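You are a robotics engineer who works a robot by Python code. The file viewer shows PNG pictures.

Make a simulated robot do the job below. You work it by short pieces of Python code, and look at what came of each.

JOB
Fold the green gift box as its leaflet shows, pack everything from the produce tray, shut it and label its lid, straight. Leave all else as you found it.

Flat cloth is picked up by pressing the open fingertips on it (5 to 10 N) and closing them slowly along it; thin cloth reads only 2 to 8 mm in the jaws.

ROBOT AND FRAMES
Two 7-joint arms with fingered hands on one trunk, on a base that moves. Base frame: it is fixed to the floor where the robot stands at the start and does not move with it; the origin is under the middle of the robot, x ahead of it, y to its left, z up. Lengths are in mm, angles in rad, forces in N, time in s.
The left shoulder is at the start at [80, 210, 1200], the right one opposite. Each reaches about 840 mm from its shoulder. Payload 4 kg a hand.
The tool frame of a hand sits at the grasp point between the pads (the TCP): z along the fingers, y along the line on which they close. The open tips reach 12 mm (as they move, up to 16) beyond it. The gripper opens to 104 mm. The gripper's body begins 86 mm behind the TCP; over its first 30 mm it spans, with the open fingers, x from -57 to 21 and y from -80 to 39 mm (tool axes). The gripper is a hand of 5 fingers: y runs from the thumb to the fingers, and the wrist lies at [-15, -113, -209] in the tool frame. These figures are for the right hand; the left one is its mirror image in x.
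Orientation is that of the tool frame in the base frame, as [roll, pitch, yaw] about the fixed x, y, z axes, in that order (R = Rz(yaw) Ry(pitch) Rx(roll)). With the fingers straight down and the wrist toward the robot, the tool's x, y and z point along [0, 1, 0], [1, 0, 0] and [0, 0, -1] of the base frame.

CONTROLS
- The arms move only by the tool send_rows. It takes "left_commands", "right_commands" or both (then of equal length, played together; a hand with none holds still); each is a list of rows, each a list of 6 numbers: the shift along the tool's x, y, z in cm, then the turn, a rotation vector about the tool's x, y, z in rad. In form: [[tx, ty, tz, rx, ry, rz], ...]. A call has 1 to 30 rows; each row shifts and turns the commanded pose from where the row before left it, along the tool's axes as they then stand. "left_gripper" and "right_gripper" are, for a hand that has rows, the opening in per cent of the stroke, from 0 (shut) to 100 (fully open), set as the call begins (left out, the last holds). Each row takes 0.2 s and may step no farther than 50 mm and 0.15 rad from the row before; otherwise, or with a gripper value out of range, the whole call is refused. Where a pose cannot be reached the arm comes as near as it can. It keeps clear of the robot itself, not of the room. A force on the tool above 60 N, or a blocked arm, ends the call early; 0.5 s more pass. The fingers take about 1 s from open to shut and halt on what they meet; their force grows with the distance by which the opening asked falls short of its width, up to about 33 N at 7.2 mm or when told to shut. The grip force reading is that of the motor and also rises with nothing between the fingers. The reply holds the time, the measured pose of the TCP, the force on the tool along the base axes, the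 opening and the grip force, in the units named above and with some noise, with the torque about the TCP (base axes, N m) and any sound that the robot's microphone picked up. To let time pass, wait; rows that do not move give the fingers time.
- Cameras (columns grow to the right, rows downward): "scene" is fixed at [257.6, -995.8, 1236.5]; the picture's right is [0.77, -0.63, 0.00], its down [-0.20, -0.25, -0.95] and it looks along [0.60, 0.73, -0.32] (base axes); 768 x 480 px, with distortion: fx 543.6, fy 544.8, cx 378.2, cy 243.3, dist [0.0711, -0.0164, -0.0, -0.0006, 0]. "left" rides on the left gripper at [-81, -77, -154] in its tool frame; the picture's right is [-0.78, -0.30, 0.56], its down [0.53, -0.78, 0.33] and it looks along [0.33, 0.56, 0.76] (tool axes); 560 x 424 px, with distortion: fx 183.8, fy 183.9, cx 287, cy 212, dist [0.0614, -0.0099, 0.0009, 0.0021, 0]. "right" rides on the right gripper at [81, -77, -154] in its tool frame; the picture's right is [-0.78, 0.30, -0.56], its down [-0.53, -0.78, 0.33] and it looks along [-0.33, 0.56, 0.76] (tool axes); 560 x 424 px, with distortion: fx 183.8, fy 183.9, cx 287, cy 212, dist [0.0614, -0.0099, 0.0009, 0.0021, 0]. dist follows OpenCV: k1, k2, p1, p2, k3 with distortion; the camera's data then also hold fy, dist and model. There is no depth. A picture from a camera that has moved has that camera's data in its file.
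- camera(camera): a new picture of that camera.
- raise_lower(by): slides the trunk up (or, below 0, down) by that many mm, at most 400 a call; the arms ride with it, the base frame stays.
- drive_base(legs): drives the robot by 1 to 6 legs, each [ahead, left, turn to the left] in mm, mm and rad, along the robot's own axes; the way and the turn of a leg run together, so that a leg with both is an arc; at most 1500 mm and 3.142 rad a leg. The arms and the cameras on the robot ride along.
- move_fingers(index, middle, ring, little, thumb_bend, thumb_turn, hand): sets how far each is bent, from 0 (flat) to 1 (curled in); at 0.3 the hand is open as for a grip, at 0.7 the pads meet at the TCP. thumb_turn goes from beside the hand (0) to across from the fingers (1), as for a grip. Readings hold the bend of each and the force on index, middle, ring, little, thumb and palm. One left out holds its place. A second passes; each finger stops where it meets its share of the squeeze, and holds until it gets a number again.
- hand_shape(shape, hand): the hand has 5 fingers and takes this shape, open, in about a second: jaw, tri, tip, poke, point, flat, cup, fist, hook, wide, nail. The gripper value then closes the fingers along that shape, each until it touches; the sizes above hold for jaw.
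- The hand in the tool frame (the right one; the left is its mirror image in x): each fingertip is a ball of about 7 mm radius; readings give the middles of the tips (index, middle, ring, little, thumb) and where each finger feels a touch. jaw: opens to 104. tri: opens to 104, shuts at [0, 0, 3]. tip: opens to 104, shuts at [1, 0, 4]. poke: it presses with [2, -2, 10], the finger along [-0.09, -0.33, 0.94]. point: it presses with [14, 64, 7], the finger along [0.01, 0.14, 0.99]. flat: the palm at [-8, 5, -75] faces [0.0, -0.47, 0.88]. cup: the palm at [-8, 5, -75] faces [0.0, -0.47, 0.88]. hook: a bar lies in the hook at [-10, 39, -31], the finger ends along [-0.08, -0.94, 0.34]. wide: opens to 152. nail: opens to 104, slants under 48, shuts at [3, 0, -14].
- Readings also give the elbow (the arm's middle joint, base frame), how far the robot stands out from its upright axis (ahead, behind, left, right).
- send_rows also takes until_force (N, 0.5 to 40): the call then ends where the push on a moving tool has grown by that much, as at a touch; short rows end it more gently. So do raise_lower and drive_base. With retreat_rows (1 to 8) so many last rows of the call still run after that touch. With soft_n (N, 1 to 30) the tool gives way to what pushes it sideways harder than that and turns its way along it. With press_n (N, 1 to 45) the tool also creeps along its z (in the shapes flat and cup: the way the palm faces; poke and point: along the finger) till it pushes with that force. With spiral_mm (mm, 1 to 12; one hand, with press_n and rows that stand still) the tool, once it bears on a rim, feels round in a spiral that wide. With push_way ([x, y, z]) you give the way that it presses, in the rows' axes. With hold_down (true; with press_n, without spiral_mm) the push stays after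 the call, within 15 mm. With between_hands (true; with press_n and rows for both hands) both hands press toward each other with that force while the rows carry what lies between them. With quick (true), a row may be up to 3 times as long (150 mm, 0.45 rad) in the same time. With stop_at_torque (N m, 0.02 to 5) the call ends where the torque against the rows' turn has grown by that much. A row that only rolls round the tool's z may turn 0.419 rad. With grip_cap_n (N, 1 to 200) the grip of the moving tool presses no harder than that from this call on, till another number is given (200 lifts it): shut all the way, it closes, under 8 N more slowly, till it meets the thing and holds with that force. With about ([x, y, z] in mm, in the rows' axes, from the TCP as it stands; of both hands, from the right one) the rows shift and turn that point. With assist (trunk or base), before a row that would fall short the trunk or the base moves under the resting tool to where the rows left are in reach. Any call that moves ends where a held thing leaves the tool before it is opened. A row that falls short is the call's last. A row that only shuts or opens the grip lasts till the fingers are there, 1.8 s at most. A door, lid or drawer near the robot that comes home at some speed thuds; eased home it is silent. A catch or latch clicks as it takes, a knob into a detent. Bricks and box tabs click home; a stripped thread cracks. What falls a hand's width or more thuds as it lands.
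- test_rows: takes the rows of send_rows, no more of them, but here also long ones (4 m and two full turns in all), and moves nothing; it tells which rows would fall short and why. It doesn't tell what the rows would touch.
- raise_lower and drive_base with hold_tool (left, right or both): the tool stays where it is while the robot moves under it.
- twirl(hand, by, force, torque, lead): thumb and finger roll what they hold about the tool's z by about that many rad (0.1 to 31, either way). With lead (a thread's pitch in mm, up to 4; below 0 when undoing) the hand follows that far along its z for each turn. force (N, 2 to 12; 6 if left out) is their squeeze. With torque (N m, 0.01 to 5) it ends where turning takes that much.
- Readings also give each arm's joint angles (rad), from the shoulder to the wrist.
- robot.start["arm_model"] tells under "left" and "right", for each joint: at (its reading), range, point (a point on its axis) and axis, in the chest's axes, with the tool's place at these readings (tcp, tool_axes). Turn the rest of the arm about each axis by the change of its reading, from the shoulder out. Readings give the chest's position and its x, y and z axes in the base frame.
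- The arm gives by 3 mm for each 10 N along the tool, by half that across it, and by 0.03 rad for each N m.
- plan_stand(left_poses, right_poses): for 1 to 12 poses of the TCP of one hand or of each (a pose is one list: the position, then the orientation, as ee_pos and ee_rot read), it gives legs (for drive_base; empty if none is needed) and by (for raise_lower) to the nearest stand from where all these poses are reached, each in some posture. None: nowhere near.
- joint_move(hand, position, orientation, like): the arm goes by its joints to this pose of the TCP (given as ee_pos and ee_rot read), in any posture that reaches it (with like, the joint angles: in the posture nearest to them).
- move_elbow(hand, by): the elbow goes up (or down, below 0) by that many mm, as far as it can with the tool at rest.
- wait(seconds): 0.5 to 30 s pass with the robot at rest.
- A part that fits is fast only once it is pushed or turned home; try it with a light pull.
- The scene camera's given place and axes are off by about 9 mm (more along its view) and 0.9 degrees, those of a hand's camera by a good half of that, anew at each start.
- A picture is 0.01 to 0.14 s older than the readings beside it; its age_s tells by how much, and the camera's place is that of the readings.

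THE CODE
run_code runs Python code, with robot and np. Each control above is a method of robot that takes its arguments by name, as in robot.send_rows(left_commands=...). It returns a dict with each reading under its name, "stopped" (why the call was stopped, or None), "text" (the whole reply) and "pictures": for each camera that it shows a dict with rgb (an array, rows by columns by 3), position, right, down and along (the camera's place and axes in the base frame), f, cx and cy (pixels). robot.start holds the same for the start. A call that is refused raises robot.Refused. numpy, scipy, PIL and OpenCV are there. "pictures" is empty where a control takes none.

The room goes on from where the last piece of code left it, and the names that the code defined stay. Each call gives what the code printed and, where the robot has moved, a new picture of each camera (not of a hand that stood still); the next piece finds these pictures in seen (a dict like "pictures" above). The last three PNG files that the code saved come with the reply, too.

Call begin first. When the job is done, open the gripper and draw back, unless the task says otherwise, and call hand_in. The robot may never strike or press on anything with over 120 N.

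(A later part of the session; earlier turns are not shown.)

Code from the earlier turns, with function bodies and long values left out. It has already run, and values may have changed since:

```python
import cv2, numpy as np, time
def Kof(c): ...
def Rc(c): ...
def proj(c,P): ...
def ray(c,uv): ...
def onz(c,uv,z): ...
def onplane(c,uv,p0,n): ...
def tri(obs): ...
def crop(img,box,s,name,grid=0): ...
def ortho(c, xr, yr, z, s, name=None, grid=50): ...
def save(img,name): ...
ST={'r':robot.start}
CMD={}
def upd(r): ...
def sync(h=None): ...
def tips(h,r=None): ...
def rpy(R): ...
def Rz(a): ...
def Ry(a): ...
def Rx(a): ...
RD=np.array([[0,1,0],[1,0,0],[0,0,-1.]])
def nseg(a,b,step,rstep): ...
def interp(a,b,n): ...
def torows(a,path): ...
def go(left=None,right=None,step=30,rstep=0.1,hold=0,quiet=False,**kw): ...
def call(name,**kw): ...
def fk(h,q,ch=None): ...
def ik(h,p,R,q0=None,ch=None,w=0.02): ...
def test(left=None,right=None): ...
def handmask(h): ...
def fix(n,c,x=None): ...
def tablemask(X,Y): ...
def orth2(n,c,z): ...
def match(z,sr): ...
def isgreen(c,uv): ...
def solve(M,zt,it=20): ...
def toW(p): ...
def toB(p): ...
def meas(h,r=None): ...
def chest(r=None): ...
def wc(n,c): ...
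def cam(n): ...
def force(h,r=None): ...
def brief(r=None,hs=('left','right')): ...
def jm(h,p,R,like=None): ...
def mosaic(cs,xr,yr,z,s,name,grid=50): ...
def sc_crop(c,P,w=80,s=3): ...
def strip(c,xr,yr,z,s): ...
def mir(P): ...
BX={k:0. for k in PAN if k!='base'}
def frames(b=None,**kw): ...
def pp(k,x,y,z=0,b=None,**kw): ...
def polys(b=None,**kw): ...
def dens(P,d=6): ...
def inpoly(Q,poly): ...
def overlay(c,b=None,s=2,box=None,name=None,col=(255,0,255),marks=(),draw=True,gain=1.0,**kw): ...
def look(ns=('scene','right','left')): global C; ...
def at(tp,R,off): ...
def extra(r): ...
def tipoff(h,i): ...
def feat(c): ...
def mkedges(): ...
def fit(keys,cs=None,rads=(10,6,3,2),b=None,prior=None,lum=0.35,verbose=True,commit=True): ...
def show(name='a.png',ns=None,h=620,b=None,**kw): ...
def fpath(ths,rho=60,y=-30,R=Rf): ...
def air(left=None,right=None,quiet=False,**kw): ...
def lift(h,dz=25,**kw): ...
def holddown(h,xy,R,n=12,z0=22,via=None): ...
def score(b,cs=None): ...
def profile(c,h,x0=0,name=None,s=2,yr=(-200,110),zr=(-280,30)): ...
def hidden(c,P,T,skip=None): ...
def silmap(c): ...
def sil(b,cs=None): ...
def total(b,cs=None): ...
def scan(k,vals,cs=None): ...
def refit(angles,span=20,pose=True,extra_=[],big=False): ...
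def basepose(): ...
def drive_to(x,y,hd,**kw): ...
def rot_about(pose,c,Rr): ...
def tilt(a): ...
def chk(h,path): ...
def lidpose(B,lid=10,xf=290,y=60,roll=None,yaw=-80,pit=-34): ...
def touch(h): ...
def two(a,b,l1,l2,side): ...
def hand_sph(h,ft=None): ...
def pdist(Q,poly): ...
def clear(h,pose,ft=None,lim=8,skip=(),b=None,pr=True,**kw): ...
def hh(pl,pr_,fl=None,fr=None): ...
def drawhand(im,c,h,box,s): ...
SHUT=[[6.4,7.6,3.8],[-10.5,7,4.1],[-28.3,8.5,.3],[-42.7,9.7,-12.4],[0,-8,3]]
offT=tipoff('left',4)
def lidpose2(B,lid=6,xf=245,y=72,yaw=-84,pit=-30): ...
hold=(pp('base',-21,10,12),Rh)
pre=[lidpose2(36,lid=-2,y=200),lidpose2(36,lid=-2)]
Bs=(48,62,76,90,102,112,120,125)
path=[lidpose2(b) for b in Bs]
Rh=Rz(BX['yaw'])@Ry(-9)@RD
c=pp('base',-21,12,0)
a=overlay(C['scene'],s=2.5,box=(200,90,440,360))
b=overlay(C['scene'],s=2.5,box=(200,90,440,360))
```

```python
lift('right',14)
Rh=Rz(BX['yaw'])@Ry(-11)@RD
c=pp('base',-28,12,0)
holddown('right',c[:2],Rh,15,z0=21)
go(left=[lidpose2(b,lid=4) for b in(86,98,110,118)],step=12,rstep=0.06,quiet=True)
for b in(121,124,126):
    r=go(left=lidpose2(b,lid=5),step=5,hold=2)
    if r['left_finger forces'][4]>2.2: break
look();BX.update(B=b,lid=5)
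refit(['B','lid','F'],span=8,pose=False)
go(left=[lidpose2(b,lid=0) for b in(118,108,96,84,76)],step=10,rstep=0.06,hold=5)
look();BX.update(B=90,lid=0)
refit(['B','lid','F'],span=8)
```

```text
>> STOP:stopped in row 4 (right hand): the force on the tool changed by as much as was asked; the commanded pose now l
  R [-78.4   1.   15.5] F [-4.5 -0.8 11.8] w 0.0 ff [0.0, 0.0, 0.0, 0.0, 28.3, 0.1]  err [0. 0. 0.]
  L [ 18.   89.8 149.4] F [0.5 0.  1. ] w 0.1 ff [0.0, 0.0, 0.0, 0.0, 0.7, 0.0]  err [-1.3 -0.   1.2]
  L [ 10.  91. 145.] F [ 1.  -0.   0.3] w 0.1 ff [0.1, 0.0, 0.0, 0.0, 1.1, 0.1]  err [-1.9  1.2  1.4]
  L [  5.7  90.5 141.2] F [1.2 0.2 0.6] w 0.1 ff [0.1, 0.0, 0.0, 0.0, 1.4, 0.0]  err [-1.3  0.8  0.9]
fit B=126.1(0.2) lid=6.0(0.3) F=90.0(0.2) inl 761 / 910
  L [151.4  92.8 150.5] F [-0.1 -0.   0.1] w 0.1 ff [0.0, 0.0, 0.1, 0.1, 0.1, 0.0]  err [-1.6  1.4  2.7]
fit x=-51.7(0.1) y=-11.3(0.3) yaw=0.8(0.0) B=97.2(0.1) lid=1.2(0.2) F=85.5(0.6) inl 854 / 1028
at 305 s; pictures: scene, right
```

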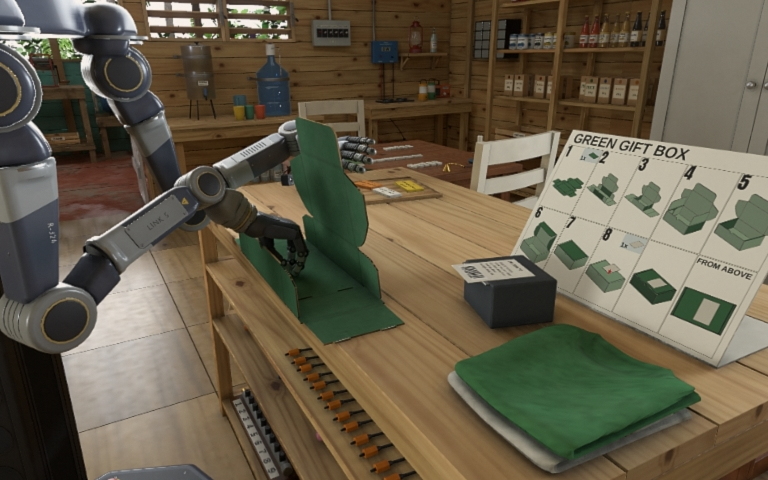

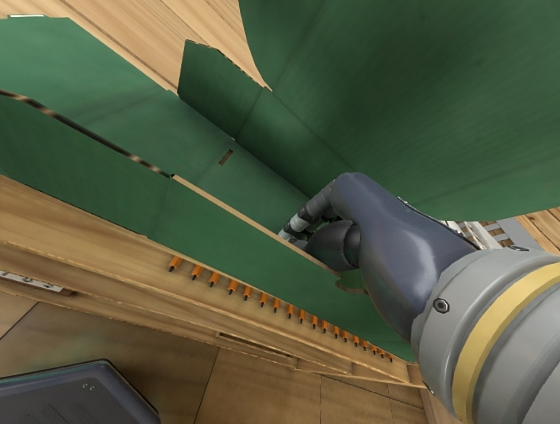

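```python
offL=tipoff('left',1)
def lidfront(B,lid=0,xf=262,y=62,dz=10):
    R=Rz(BX['yaw'])@Ry(-min(B+lid-12,72))@Rz(-84)@Ry(-17)@RD
    return at(pp('lid',xf,y,dz,B=B,lid=lid),R,offL)
p,R=CMD['left']
pa=[(p+[0,165,0],R),lidfront(97,y=215,dz=30),lidfront(97,dz=30),lidfront(97,dz=14)]
for q in pa: clear('left',q,lim=15);print(hh(q,CMD['right']))
clear('left',lidfront(68,lid=-5),B=68,lid=-5)
t=test(left=pa+[lidfront(68)])
if 'every row' in t['text']:
    air(left=pa)
    go(left=[lidfront(b,lid=-3) for b in(90,82,74)],step=8,hold=3);touch('left')
    look();BX.update(B=74,lid=-3);refit(['B','lid','F'],span=8,pose=False)
    go(left=[lidfront(b) for b in(85,95,103)],step=10,hold=5)
    look();BX.update(B=94,lid=0);refit(['B','lid','F'],span=8)
```

```text
[153. 256. 148.] {} 
('index_tip', 'palm', 240)
   [ 10. 298. 146.] {} 
('index_tip', 'cam', 169)
   [ 12. 145. 146.] {} lid:little_tip 6; lid:ring_tip 10; lid:little 12; wL:little_tip 8; wL:little 12; T:little_tip 6; T:little 13
('index_tip', 'palm', 68)
   [ 28. 146. 148.] {} lid:little_tip -9; lid:ring_tip -6; lid:little -4; wL:little -2; wL:little_tip -1; wL:palm 11; T:little_tip -6; T:little -1; T:ring 14
('index_tip', 'palm', 77)
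   [118. 147. 126.] {'B': 68, 'lid': -5} lid:ring_tip -2; lid:little_tip -1; lid:middle_tip 0; wL:little_tip 3; wL:little 5; T:little_tip -1; T:little 6
TEST every row is in reach
left fingertips at the last pose, as now bent (base frame): [[893.0, -64.0, 977.0], [905.0, -75.0, 997.0], [918.0, -65.0, 1015.0], [929.0, -41.0, 1034.0], [873.0, -19.0, 955.0]]
  L [ 29.1 145.4 149. ] F [-0.4 -0.5  0.5] w 0.1 ff [0.1, 0.1, 0.1, 0.0, 0.0, 0.0]  err [ 0.9 -0.1  1.3]
  L [104.4 146.5 136.6] F [-0.1  0.1 -0.2] w 0.1 ff [0.0, 0.0, 0.1, 0.0, 0.0, 0.0]  err [ 2.1 -0.1 -0.3]
fit B=72.4(0.4) lid=-2.0(0.6) F=88.8(0.1) inl 588 / 717
  L [ 14.8 146.7 145. ] F [-0.1  0.  -0. ] w 0.1 ff [0.1, 0.0, 0.0, 0.1, 0.0, 0.0]  err [1.5 1.4 1.2]
fit x=-49.8(0.2) y=-10.2(0.2) yaw=0.5(0.1) B=82.7(0.4) lid=-3.2(0.7) F=71.2(0.9) inl 690 / 887
at 316 s; pictures: scene, left
```

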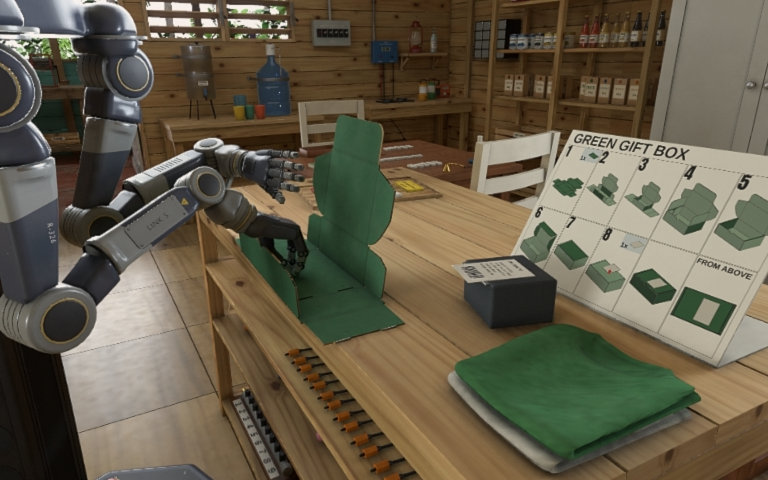

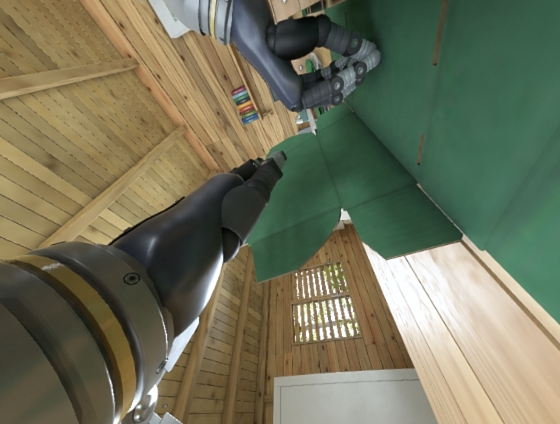

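```python
BX['F']=90
p,R=CMD['left']
air(left=[(p+[0,165,0],R),lidpose2(70,lid=-3,y=230),lidpose2(70,lid=-3)],quiet=True)
for b in(106,114,119,122):
    go(left=[lidpose2(90,lid=2),lidpose2(100,lid=3),lidpose2(b,lid=4)],step=10,rstep=0.06,hold=2)
    look(('scene','left'));BX.update(B=b,lid=4);refit(['B','lid'],span=5,pose=False)
    go(left=[lidpose2(x,lid=0) for x in(100,88,76)],step=10,rstep=0.06,hold=5,quiet=True)
    look(('scene','left'));BX.update(B=88,lid=0);refit(['B','lid'],span=10,pose=False)
    if BX['B']>89: break
```

```text
L [ 64.   88.4 165.9] F [ 0.2 -0.3  0. ] w 0.1 ff [0.1, 0.0, 0.1, 0.0, 0.2, 0.0]  err [ 1.2 -3.5  0.4]
fit B=108.0(0.2) lid=-1.1(0.3) inl 499 / 616
fit B=96.1(0.1) lid=0.2(0.2) inl 612 / 797
at 327 s; pictures: scene, left
```

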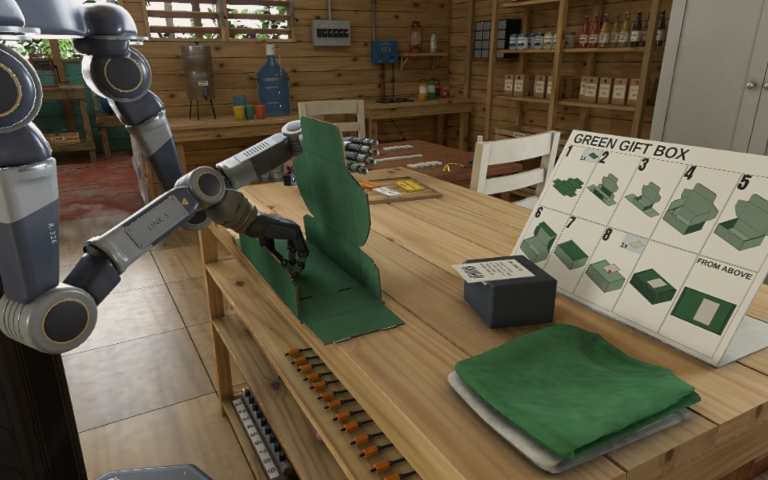

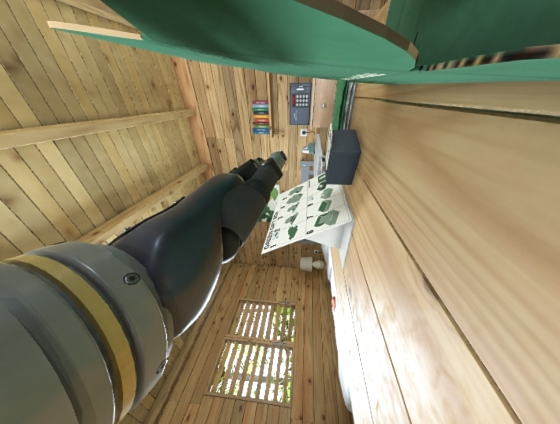

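```python
p,R=CMD['left']
air(left=[(p+[0,150,0],R),(np.array([40,300,110.]),Rz(-80)@Ry(-30)@RD)],quiet=True)
call('hand_shape',shape='point',hand='left');print(ST['r']['left_fingertips'])
def earpose(h,ear,th,yaw,rho=52,zc=34,pit=-30,dz=-9.5,**kw):
    sx=1 if ear[1]=='B' else -1; sy=1 if ear[2]=='L' else -1
    P=pp(ear,sx*(77.5+zc),sy*(115.5+rho),dz,**{ear:th,'B':90,'F':90})
    return at(P,Rz(BX['yaw']+sy*yaw)@Ry(pit)@RD,tipoff(h,0))
def earpath(h,ear,ths):
    if ear[1]=='B': return [earpose(h,ear,t,np.interp(t,[0,40,125],[-95,-90,-68])) for t in ths]
    return [earpose(h,ear,t,np.interp(t,[0,60,125],[-45,-60,-80])) for t in ths]
ths=[-20,0,20,40,60,80,100,115,124]
for ear in('eBL','eFL'):
    pa=earpath('left',ear,ths)
    for t,q in zip(ths,pa): clear('left',q,**{ear:max(t,0),'B':93})
    print(hh(pa[-1],CMD['right']));chk('left',pa[::4]);test(left=pa)
```

```text
[[-14.3, 65.3, -0.7], [10.3, -7.6, -55.4], [24.7, -11.1, -55.9], [36.2, -10.4, -62.5], [-18.3, 33.0, -27.1]]
   [ 72. 207.   2.] {'eBL': 0, 'B': 93} 
   [ 54. 213.   2.] {'eBL': 0, 'B': 93} eBL:index_tip 2; eBL:index 3
   [ 34. 214.   2.] {'eBL': 20, 'B': 93} eBL:index_tip 2; eBL:index 5
   [ 14. 208.   2.] {'eBL': 40, 'B': 93} eBL:index_tip 1; eBL:index 7
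   [ -5. 197.   2.] {'eBL': 60, 'B': 93} eBL:index_tip 1; eBL:index 8
   [-20. 182.   2.] {'eBL': 80, 'B': 93} eBL:index_tip 0; eBL:index 8
   [-28. 164.   2.] {'eBL': 100, 'B': 93} eBL:index_tip -0; eBL:index 7
   [-30. 150.   2.] {'eBL': 115, 'B': 93} eBL:index_tip -1; eBL:index 6
   [-30. 142.   2.] {'eBL': 124, 'B': 93} eBL:index_tip -1; eBL:index 6
('index_tip', 'index', 68)
tcp [ 72. 207.   2.] cam [  2. 356.  97.] wrist [102. 408. 127.] elbow [-192.  349.  130.] q [ 1.   0.6 -0.6  0.9  1.5 -1.8 -1.8] 
tcp [ -5. 197.   2.] cam [-100.  332.   97.] wrist [-10. 401. 127.] elbow [-287.  290.   86.] q [ 1.2  0.3 -0.5  1.4  1.3 -1.9 -1.6] 
tcp [-30. 142.   2.] cam [-159.  244.   97.] wrist [-93. 335. 127.] elbow [-359.  202.   86.] q [ 1.3 -0.1 -0.4  1.8  1.1 -1.7 -1.5] 
TEST every row is in reach
left fingertips at the last pose, as now bent (base frame): [[809.0, -23.0, 853.0], [816.0, 70.0, 864.0], [830.0, 76.0, 863.0], [841.0, 80.0, 869.0], [797.0, 17.0, 860.0]]
   [-185.  200.    2.] {'eFL': 0, 'B': 93} 
   [-168.  206.    2.] {'eFL': 0, 'B': 93} eFL:index_tip 0; eFL:index 5
   [-145.  209.    2.] {'eFL': 20, 'B': 93} eFL:index_tip -0; eFL:index 6
   [-124.  205.    2.] {'eFL': 40, 'B': 93} eFL:index_tip 0; eFL:index 7
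   [-104.  195.    2.] {'eFL': 60, 'B': 93} eFL:index_tip -0; eFL:index 8
   [-89. 180.   2.] {'eFL': 80, 'B': 93} eFL:index_tip 0; eFL:index 8
   [-79. 163.   2.] {'eFL': 100, 'B': 93} eFL:index_tip -0; eFL:index 7
   [-76. 150.   2.] {'eFL': 115, 'B': 93} eFL:index_tip -0; eFL:index 6
   [-76. 142.   2.] {'eFL': 124, 'B': 93} eFL:index_tip -0; eFL:index 6
('index_tip', 'index', 62)
tcp [-185.  200.    2.] cam [-345.  242.   97.] wrist [-320.  352.  127.] elbow [-400.   64.  152.] q [ 1.5 -0.6  0.2  2.   1.2 -2.  -1.9] 
tcp [-104.  195.    2.] cam [-247.  278.   97.] wrist [-195.  377.  127.] elbow [-387.  147.  104.] q [ 1.3 -0.3 -0.1  1.9  1.1 -1.9 -1.7] 
tcp [-76. 142.   2.] cam [-183.  268.   97.] wrist [-100.  344.  127.] elbow [-363.  204.   86.] q [ 1.2 -0.1 -0.3  1.8  1.1 -1.9 -1.6] 
TEST left hand would fall short: row 1, 2, 3, 4, 5 (row 1: joint 1, 6 at its end (1 is at the shoulder); short by 152.0 mm and 0.349 rad; another posture of the arm reaches the last pose; with assist the robot looks for a place from which the rows are in reach)
left fingertips at the last pose, as now bent (base frame): [[752.0, -12.0, 853.0], [778.0, 78.0, 864.0], [793.0, 82.0, 863.0], [804.0, 84.0, 869.0], [749.0, 30.0, 860.0]]
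at 332 s; pictures: scene, left
```

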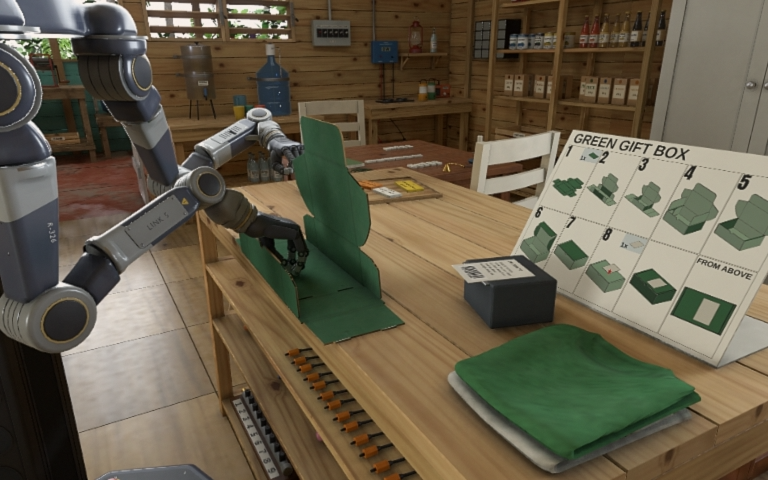

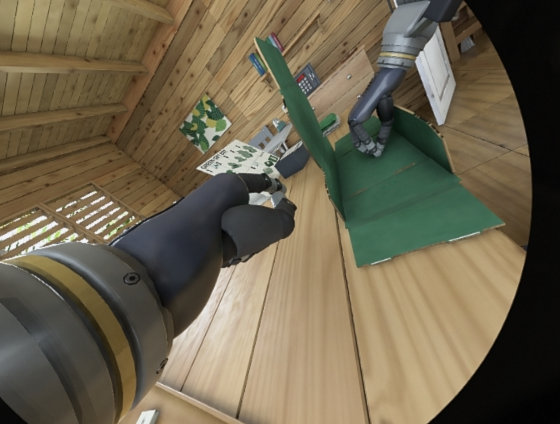

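```python
def doear(h,ear,ths=(-20,0,20,40,60,80,100,112,122)):
    pa=earpath(h,ear,ths);p0,R0_=pa[0]
    sy=1 if ear[2]=='L' else -1
    air(**{h:[(p0+[0,60*sy,25],R0_),pa[0]]},quiet=True)
    go(**{h:pa[1:]},step=8,rstep=0.06,hold=2);touch(h)
    look();BX[ear]=ths[-1];refit([ear,ear[1]],span=10)
    a=overlay(C[h],s=2)
    pb=earpath(h,ear,[110,90,70,55]);p1,R1=pb[-1]
    go(**{h:pb+[(p1+[0,50*sy,30],R1)]},step=12,rstep=0.08,hold=3,quiet=True)
    look();BX[ear]=88;refit([ear,ear[1]],span=20)
    show(ns=['scene',h])
BX['B']=95
doear('left','eBL')
```

```text
L [-29.2 144.3   2.4] F [-0.3  1.2  0. ] w 0.2 ff [0.9, 0.1, 0.0, 0.0, 0.1, 0.0]  err [0.5 0.8 0.2]
   left_touch: [[-9.6, 68.5, 4.7], -, -, -, -]
fit x=-50.8(0.1) y=-10.3(0.3) yaw=0.8(0.0) eBL=140.2(1.3) B=92.6(0.1) inl 818 / 967
fit x=-50.7(0.1) y=-10.9(0.2) yaw=0.7(0.0) eBL=78.4(0.3) B=90.9(0.1) inl 911 / 1086
at 343 s; pictures: scene, left, a.png
```

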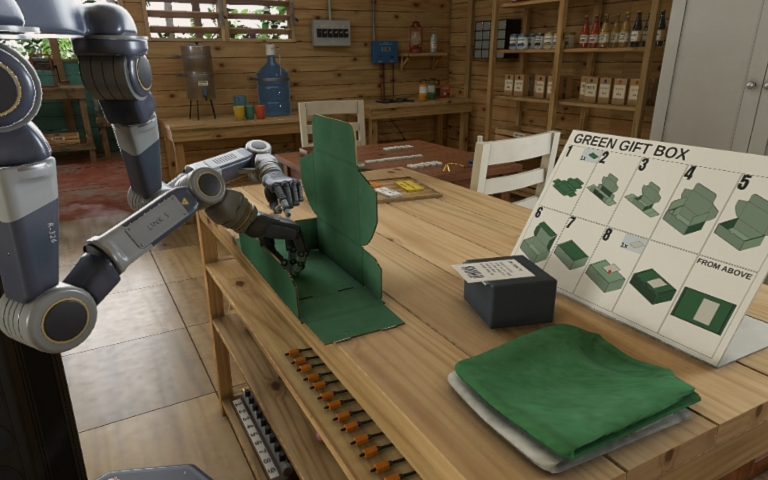

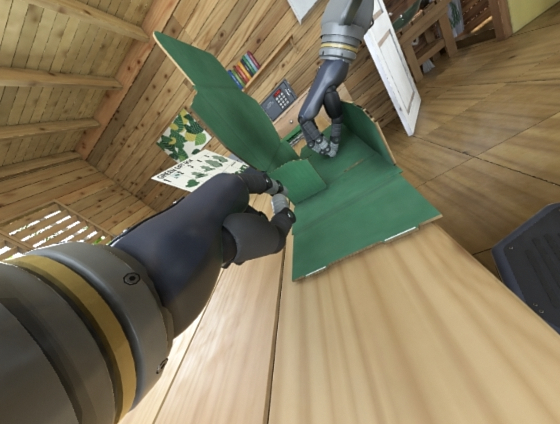

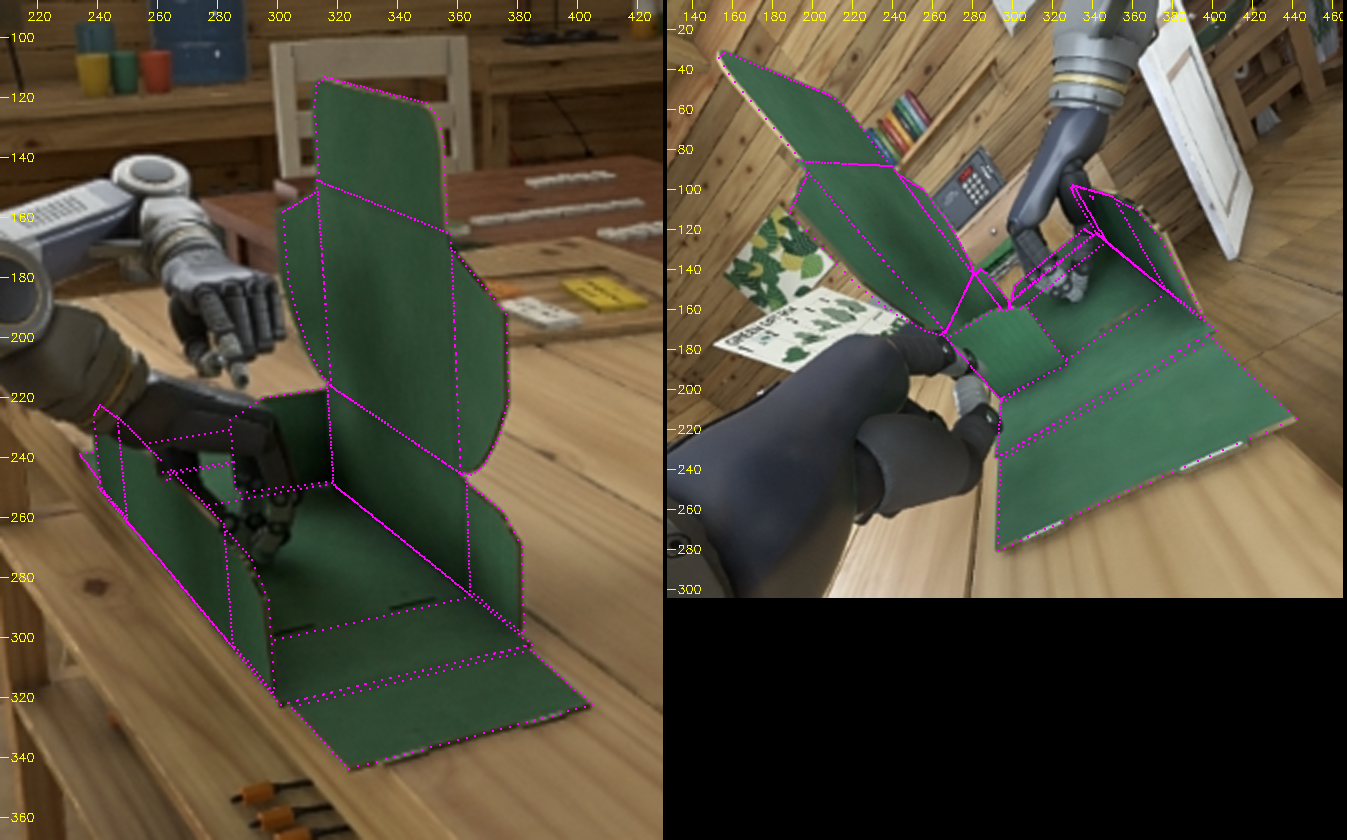

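```python
def earpath(h,ear,ths):
    if ear[1]=='B': return [earpose(h,ear,t,np.interp(t,[0,40,125,140],[-95,-90,-68,-62])) for t in ths]
    return [earpose(h,ear,t,np.interp(t,[0,60,125,140],[-45,-60,-85,-95])) for t in ths]
def again(h,ear,mx,st=62):
    ths=[st,80,100,115,(115+mx)/2,mx];pa=earpath(h,ear,ths)
    clear(h,pa[-1],**{ear:mx},lim=4)
    go(**{h:pa},step=9,rstep=0.06,hold=3);touch(h)
    pb=earpath(h,ear,[115,100,80,62]);p1,R1=pb[-1];sy=1 if ear[2]=='L' else -1
    go(**{h:pb+[(p1+[0,40*sy,30],R1)]},step=12,rstep=0.08,hold=3,quiet=True)
    look();BX[ear]=88;refit([ear],span=16)
    save(np.hstack([overlay(C['scene'],s=3,box=(230,190,410,340)),overlay(C[h],s=2,box=(170,60,460,285) if h=='left' else (110,60,400,285))]),'a.png')
again('left','eBL',136)
```

```text
[-29. 130.   4.] {'eBL': 136} eBL:index_tip -0
  L [-29.6 131.2   4.3] F [-0.6  1.4  0.1] w 0.2 ff [1.1, 0.0, 0.0, 0.0, 0.0, 0.0]  err [-0.3  1.5  0.1]
   left_touch: [[-9.8, 70.7, 5.0], -, -, -, -]
fit x=-50.3(0.1) y=-11.9(0.2) yaw=0.6(0.1) eBL=97.0(0.5) inl 755 / 997
at 351 s; pictures: scene, left, a.png
```

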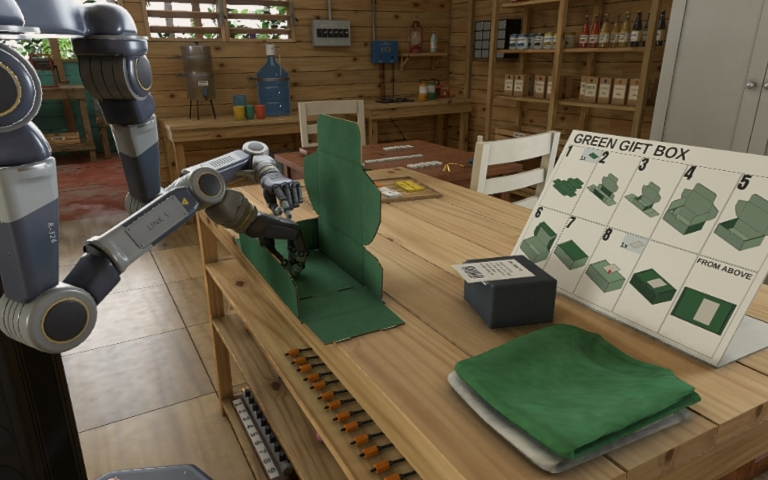

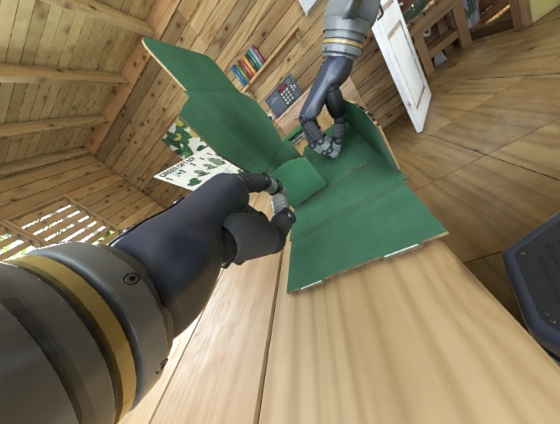

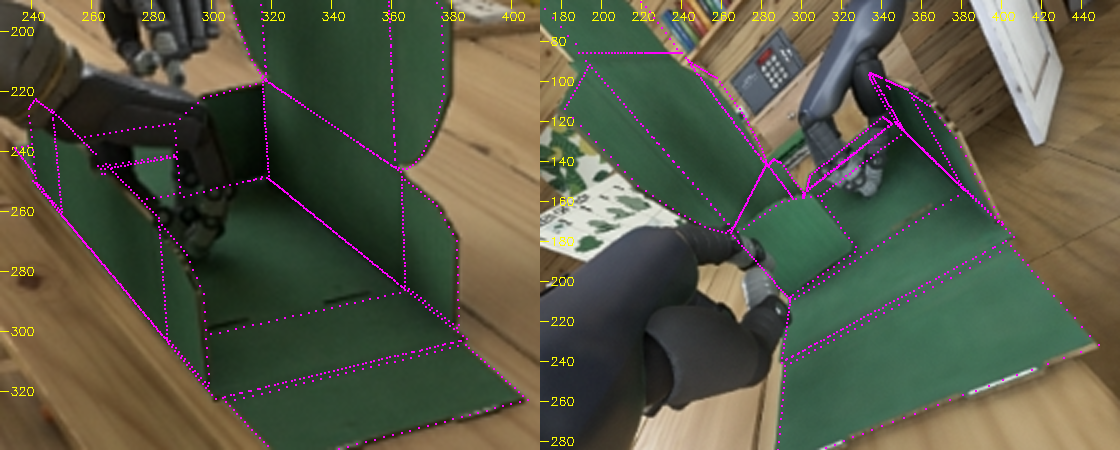

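```python
p,R=CMD['left'];air(left=(p+[-20,50,70],R),quiet=True)
lift('right',20);p,R=CMD['right']
air(right=[(p+[6,0,20],R),(p+[6,0,110],R),(np.array([-150,-120,150.]),RD)],quiet=True)
print(toW(ST['r']['left_elbow']),toW(ST['r']['right_elbow']))
b=basepose();d=Rz(-b[2])@np.array([-600-b[0],-5-b[1],0])
call('drive_base',legs=[[float(d[0]),float(d[1]),0.]]);call('wait',seconds=.5);sync();brief()
# where the hands would be after the turn
b=basepose();c=np.r_[b[:2],0]
for h in('left','right'):
    for a in(0,.5,1): clear(h,rot_about(CMD[h],c,Rz(-b[2]*a)),lim=30)
```

```text
[-291.03  372.63  113.9 ] [-395.49 -170.04   92.6 ]
  L [-161.5  208.5  103.8] F [ 0.1 -0.   0.4] w 95.9 ff [0.1, 0.0, 0.0, 0.1, 0.0, 0.0]  err [0. 0. 0.]
  R [-283.9 -194.8  149.8] F [-0.3  0.   0.1] w 0.0 ff [0.1, 0.0, 0.0, 0.0, 0.0, 0.1]  err [0. 0. 0.]
   [-161.  208.  104.] {} 
   [-209.  288.  104.] {} 
   [-271.  357.  104.] {} 
   [-284. -195.  150.] {} 
   [-253. -131.  150.] {} 
   [-234.  -63.  150.] {}
at 358 s; pictures: scene, right, left
```

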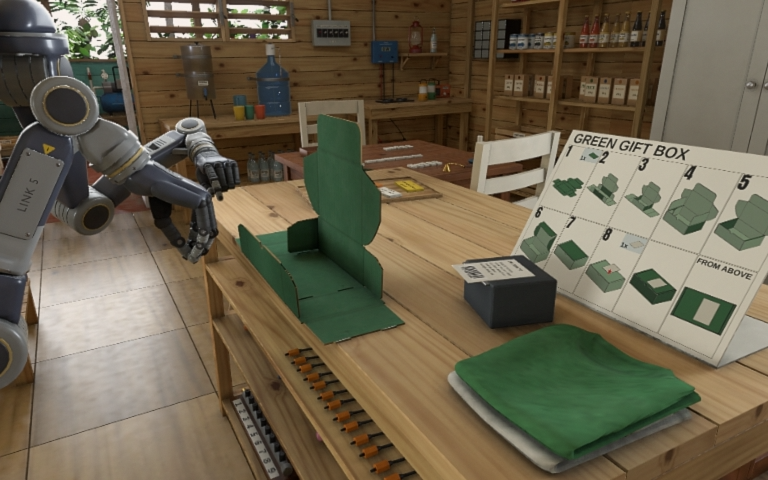

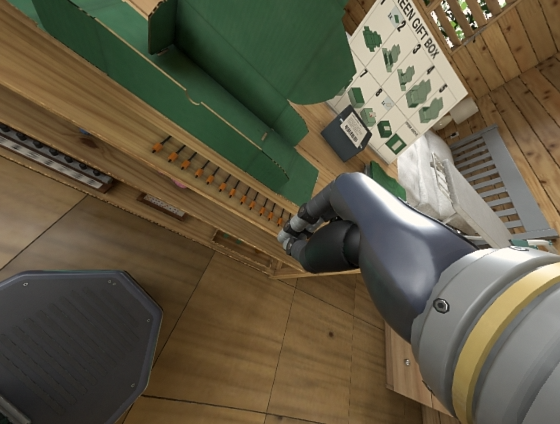

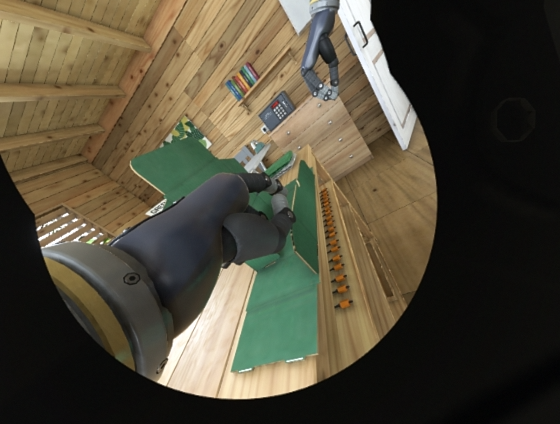

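```python
drive_to(basepose()[0],basepose()[1],-3)
look();BX.update(B=89,F=90);refit(['B','eBL','lid'],span=5)
def holdbox(h,x,y,yaw=0,n=12,g=30,lean=0):
    R=Rz(BX['yaw'])@Ry(-lean)@Rz(yaw)@RD;c=pp('base',x,y,0)
    p,R0_=CMD[h]
    kw={h+'_gripper':g,'grip_cap_n':200}
    air(**{h:[(np.r_[p[:2],max(p[2],125)],R0_),(np.r_[c[:2],125],R)]},quiet=True,**kw)
    clear(h,(c+[0,0,13],R),skip=('base','table'))
    holddown(h,c[:2],R,n,via=[(c+[0,0,50],R)])
holdbox('right',0,-25)
ths=[-20,0,20,40,60,80,100,115,125,133]
pa=earpath('left','eFL',ths)
for t,q in zip(ths,pa): clear('left',q,eFL=max(t,0),lim=4)
print(hh(pa[-1],CMD['right']));t=test(left=[(pa[0][0]+[0,60,25],pa[0][1])]+pa)
```

```text
base [-603.34   -1.68   -2.78]
  L [-253.4  340.2  104. ] F [ 0.1 -0.2 -0. ] w 95.9 ff [0.1, 0.0, 0.0, 0.1, 0.1, 0.0]  err [0. 0. 0.]
  R [-238.6  -83.   148.9] F [-0.1  0.2  0. ] w 0.0 ff [0.0, 0.0, 0.0, 0.1, 0.0, 0.0]  err [0. 0. 0.]
fit x=-50.5(0.2) y=-10.6(0.3) yaw=0.7(0.1) B=89.0(0.4) eBL=92.7(0.5) lid=-0.0(0.6) inl 1041 / 1140
   [-50. -36.  14.] {} 
   >> STOP:stopped in row 4 (right hand): the force on the tool changed by as much as was asked; the commanded pose now l
  R [-49.5 -36.7  16.1] F [-0.7 -0.9 10.6] w 30.5 ff [0.0, 0.7, 0.0, 0.0, 12.4, 0.0]  err [0. 0. 0.]
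   [-186.  197.    4.] {'eFL': 0} 
   [-168.  204.    4.] {'eFL': 0} eFL:index_tip -0
   [-146.  206.    4.] {'eFL': 20} eFL:index_tip 0
   [-124.  202.    4.] {'eFL': 40} eFL:index_tip 0
   [-105.  192.    4.] {'eFL': 60} eFL:index_tip 0
   [-88. 178.   4.] {'eFL': 80} eFL:index_tip 0
   [-77. 161.   4.] {'eFL': 100} eFL:index_tip -0
   [-73. 147.   4.] {'eFL': 115} eFL:index_tip 0
   [-72. 138.   4.] {'eFL': 125} eFL:index_tip 0
   [-71. 130.   4.] {'eFL': 133} eFL:index_tip 0
('index_tip', 'thumb', 94)
TEST every row is in reach
left fingertips at the last pose, as now bent (base frame): [[744.0, -17.0, 854.0], [786.0, 64.0, 869.0], [801.0, 66.0, 872.0], [814.0, 66.0, 876.0], [749.0, 23.0, 862.0]]
at 369 s; pictures: scene, right, left
```

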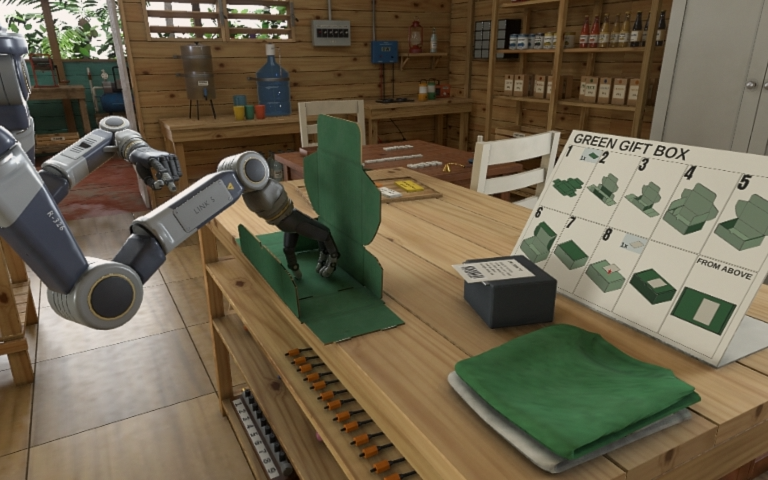

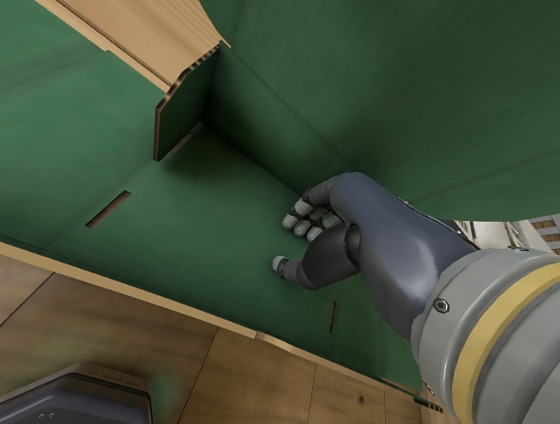

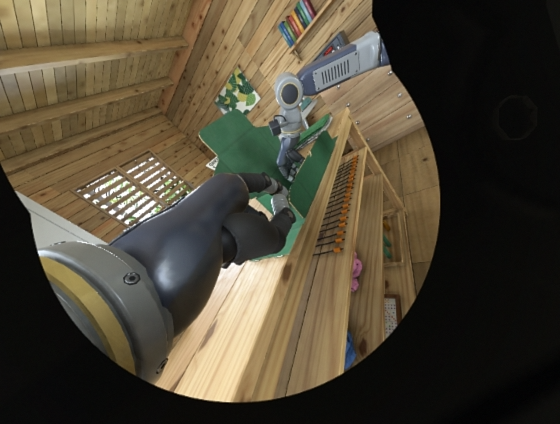

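```python
def doear(h,ear,mx=134):
    ths=(-20,0,20,40,60,80,100,115,125,mx)
    pa=earpath(h,ear,ths);p0,R0_=pa[0];sy=1 if ear[2]=='L' else -1
    air(**{h:[(p0+[0,45*sy,25],R0_),pa[0]]},quiet=True)
    go(**{h:pa[1:]},step=8,rstep=0.06,hold=4);touch(h)
    pb=earpath(h,ear,[115,100,80,62]);p1,R1=pb[-1]
    go(**{h:pb+[(p1+[0,40*sy,30],R1)]},step=12,rstep=0.08,hold=3,quiet=True)
    look();BX[ear]=88;refit([ear,ear[1]],span=16)
    show(ns=['scene','right' if h=='left' else 'left'])
doear('left','eFL')
```

```text
L [-70.1 129.3   3.4] F [0.7 0.6 0.4] w 0.2 ff [1.2, 0.0, 0.1, 0.0, 0.0, 0.1]  err [ 0.6 -0.  -0.8]
   left_touch: [[-19.9, 69.0, 5.0], -, -, -, -]
fit x=-49.4(0.1) y=-10.2(0.2) yaw=0.5(0.0) eFL=91.8(0.3) F=89.8(0.1) inl 894 / 1050
at 380 s; pictures: scene, left, a.png
```

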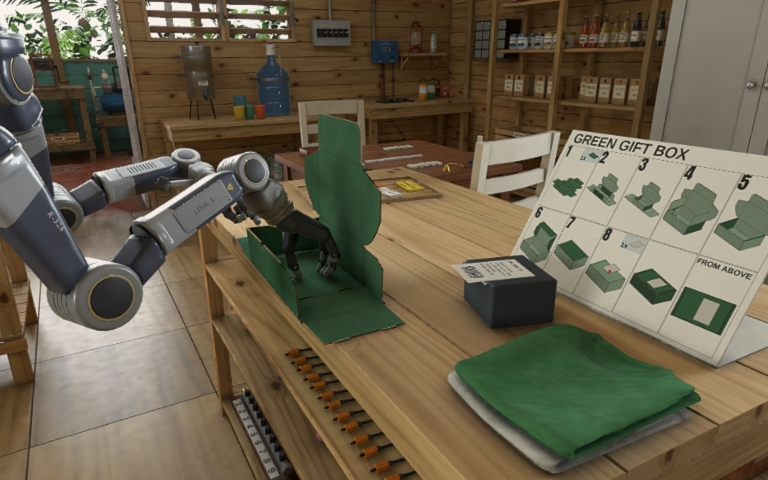

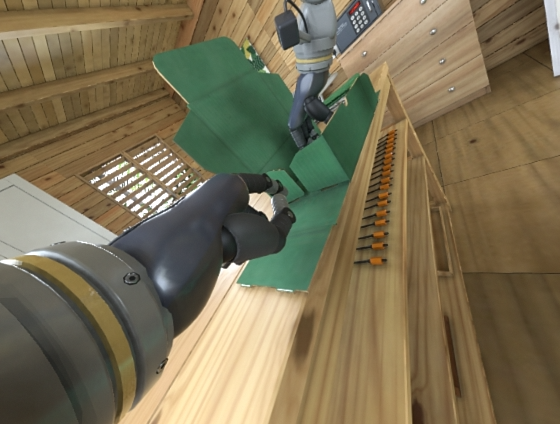

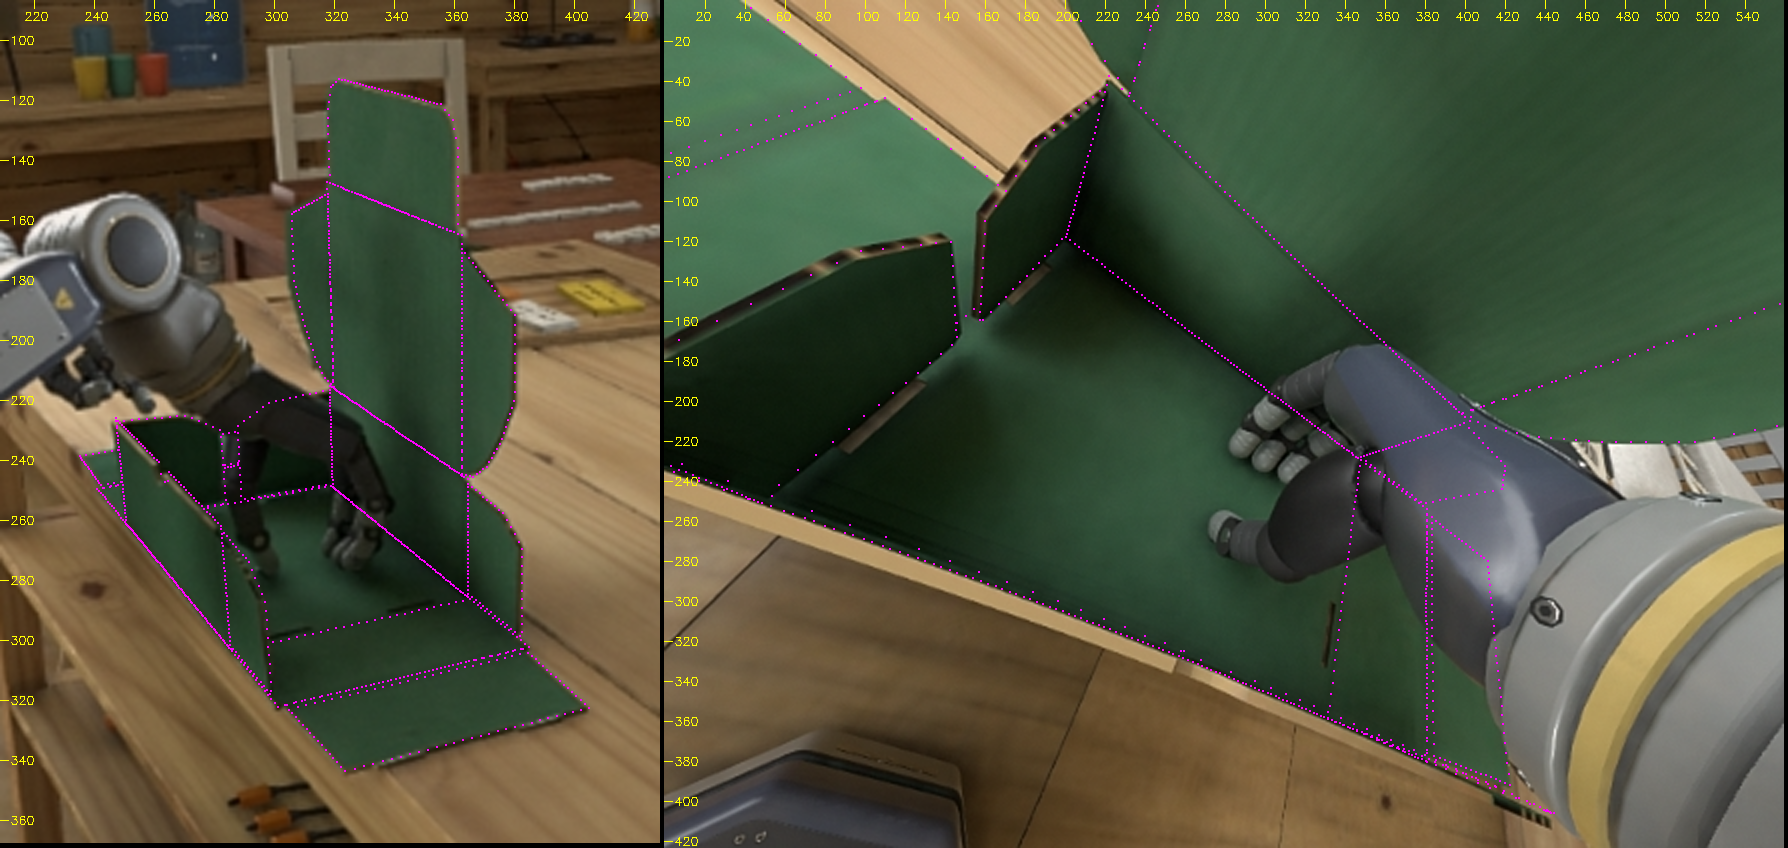

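```python
def unhold(h,z=125):
    lift(h,18);p,R=CMD[h];go(**{h:(np.r_[p[:2],z],R)},quiet=True)
unhold('right')
air(right=[(np.array([-130,-200,140.]),Rz(20)@RD),(np.array([-190,-300,70.]),Rz(45)@Ry(-30)@RD)],quiet=True)
call('hand_shape',shape='point',hand='right')
p,R=CMD['left'];air(left=[(p+[0,20,70],R),(np.array([-110,180,140.]),Rz(-20)@RD)],quiet=True)
call('hand_shape',shape='jaw',hand='left')
holdbox('left',0,25)
ths=[-20,0,20,40,60,80,100,115,125,134]
pa=earpath('right','eFR',ths)
for t,q in zip(ths[::3],pa[::3]): clear('right',q,eFR=max(t,0),lim=4)
print(hh(CMD['left'],pa[-1]));t=test(right=[(pa[0][0]+[0,-45,25],pa[0][1])]+pa)
if 'every row' in t['text']: doear('right','eFR')
```

```text
[-50.  15.  14.] {} 
   >> STOP:stopped in row 5 (left hand): the force on the tool changed by as much as was asked; the commanded pose now li
  L [-48.6  12.8  15.5] F [-0.6  0.5 10.7] w 32.6 ff [0.6, 0.0, 0.0, 0.1, 12.4, 0.0]  err [0. 0. 0.]
   [-181. -221.    4.] {'eFR': 0} 
   [-119. -225.    4.] {'eFR': 40} eFR:index_tip -0
   [ -73. -182.    4.] {'eFR': 100} eFR:index_tip 0
   [ -67. -151.    4.] {'eFR': 134} eFR:index_tip 0
('thumb', 'index_tip', 89)
TEST every row is in reach
right fingertips at the last pose, as now bent (base frame): [[710.0, -185.0, 854.0], [718.0, -277.0, 869.0], [731.0, -285.0, 873.0], [743.0, -289.0, 877.0], [700.0, -225.0, 862.0]]
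  R [ -67.8 -149.5    4.6] F [ 0.8 -0.9  0.3] w 0.0 ff [1.0, 0.0, 0.0, 0.1, 0.0, 0.0]  err [-0.8  1.4  1. ]
   right_touch: [[18.0, 68.4, 4.4], -, -, -, -]
fit x=-49.5(0.1) y=-9.7(0.3) yaw=0.3(0.0) eFR=93.5(0.5) F=89.4(0.1) inl 709 / 868
at 415 s; pictures: scene, right, left, a.png
```

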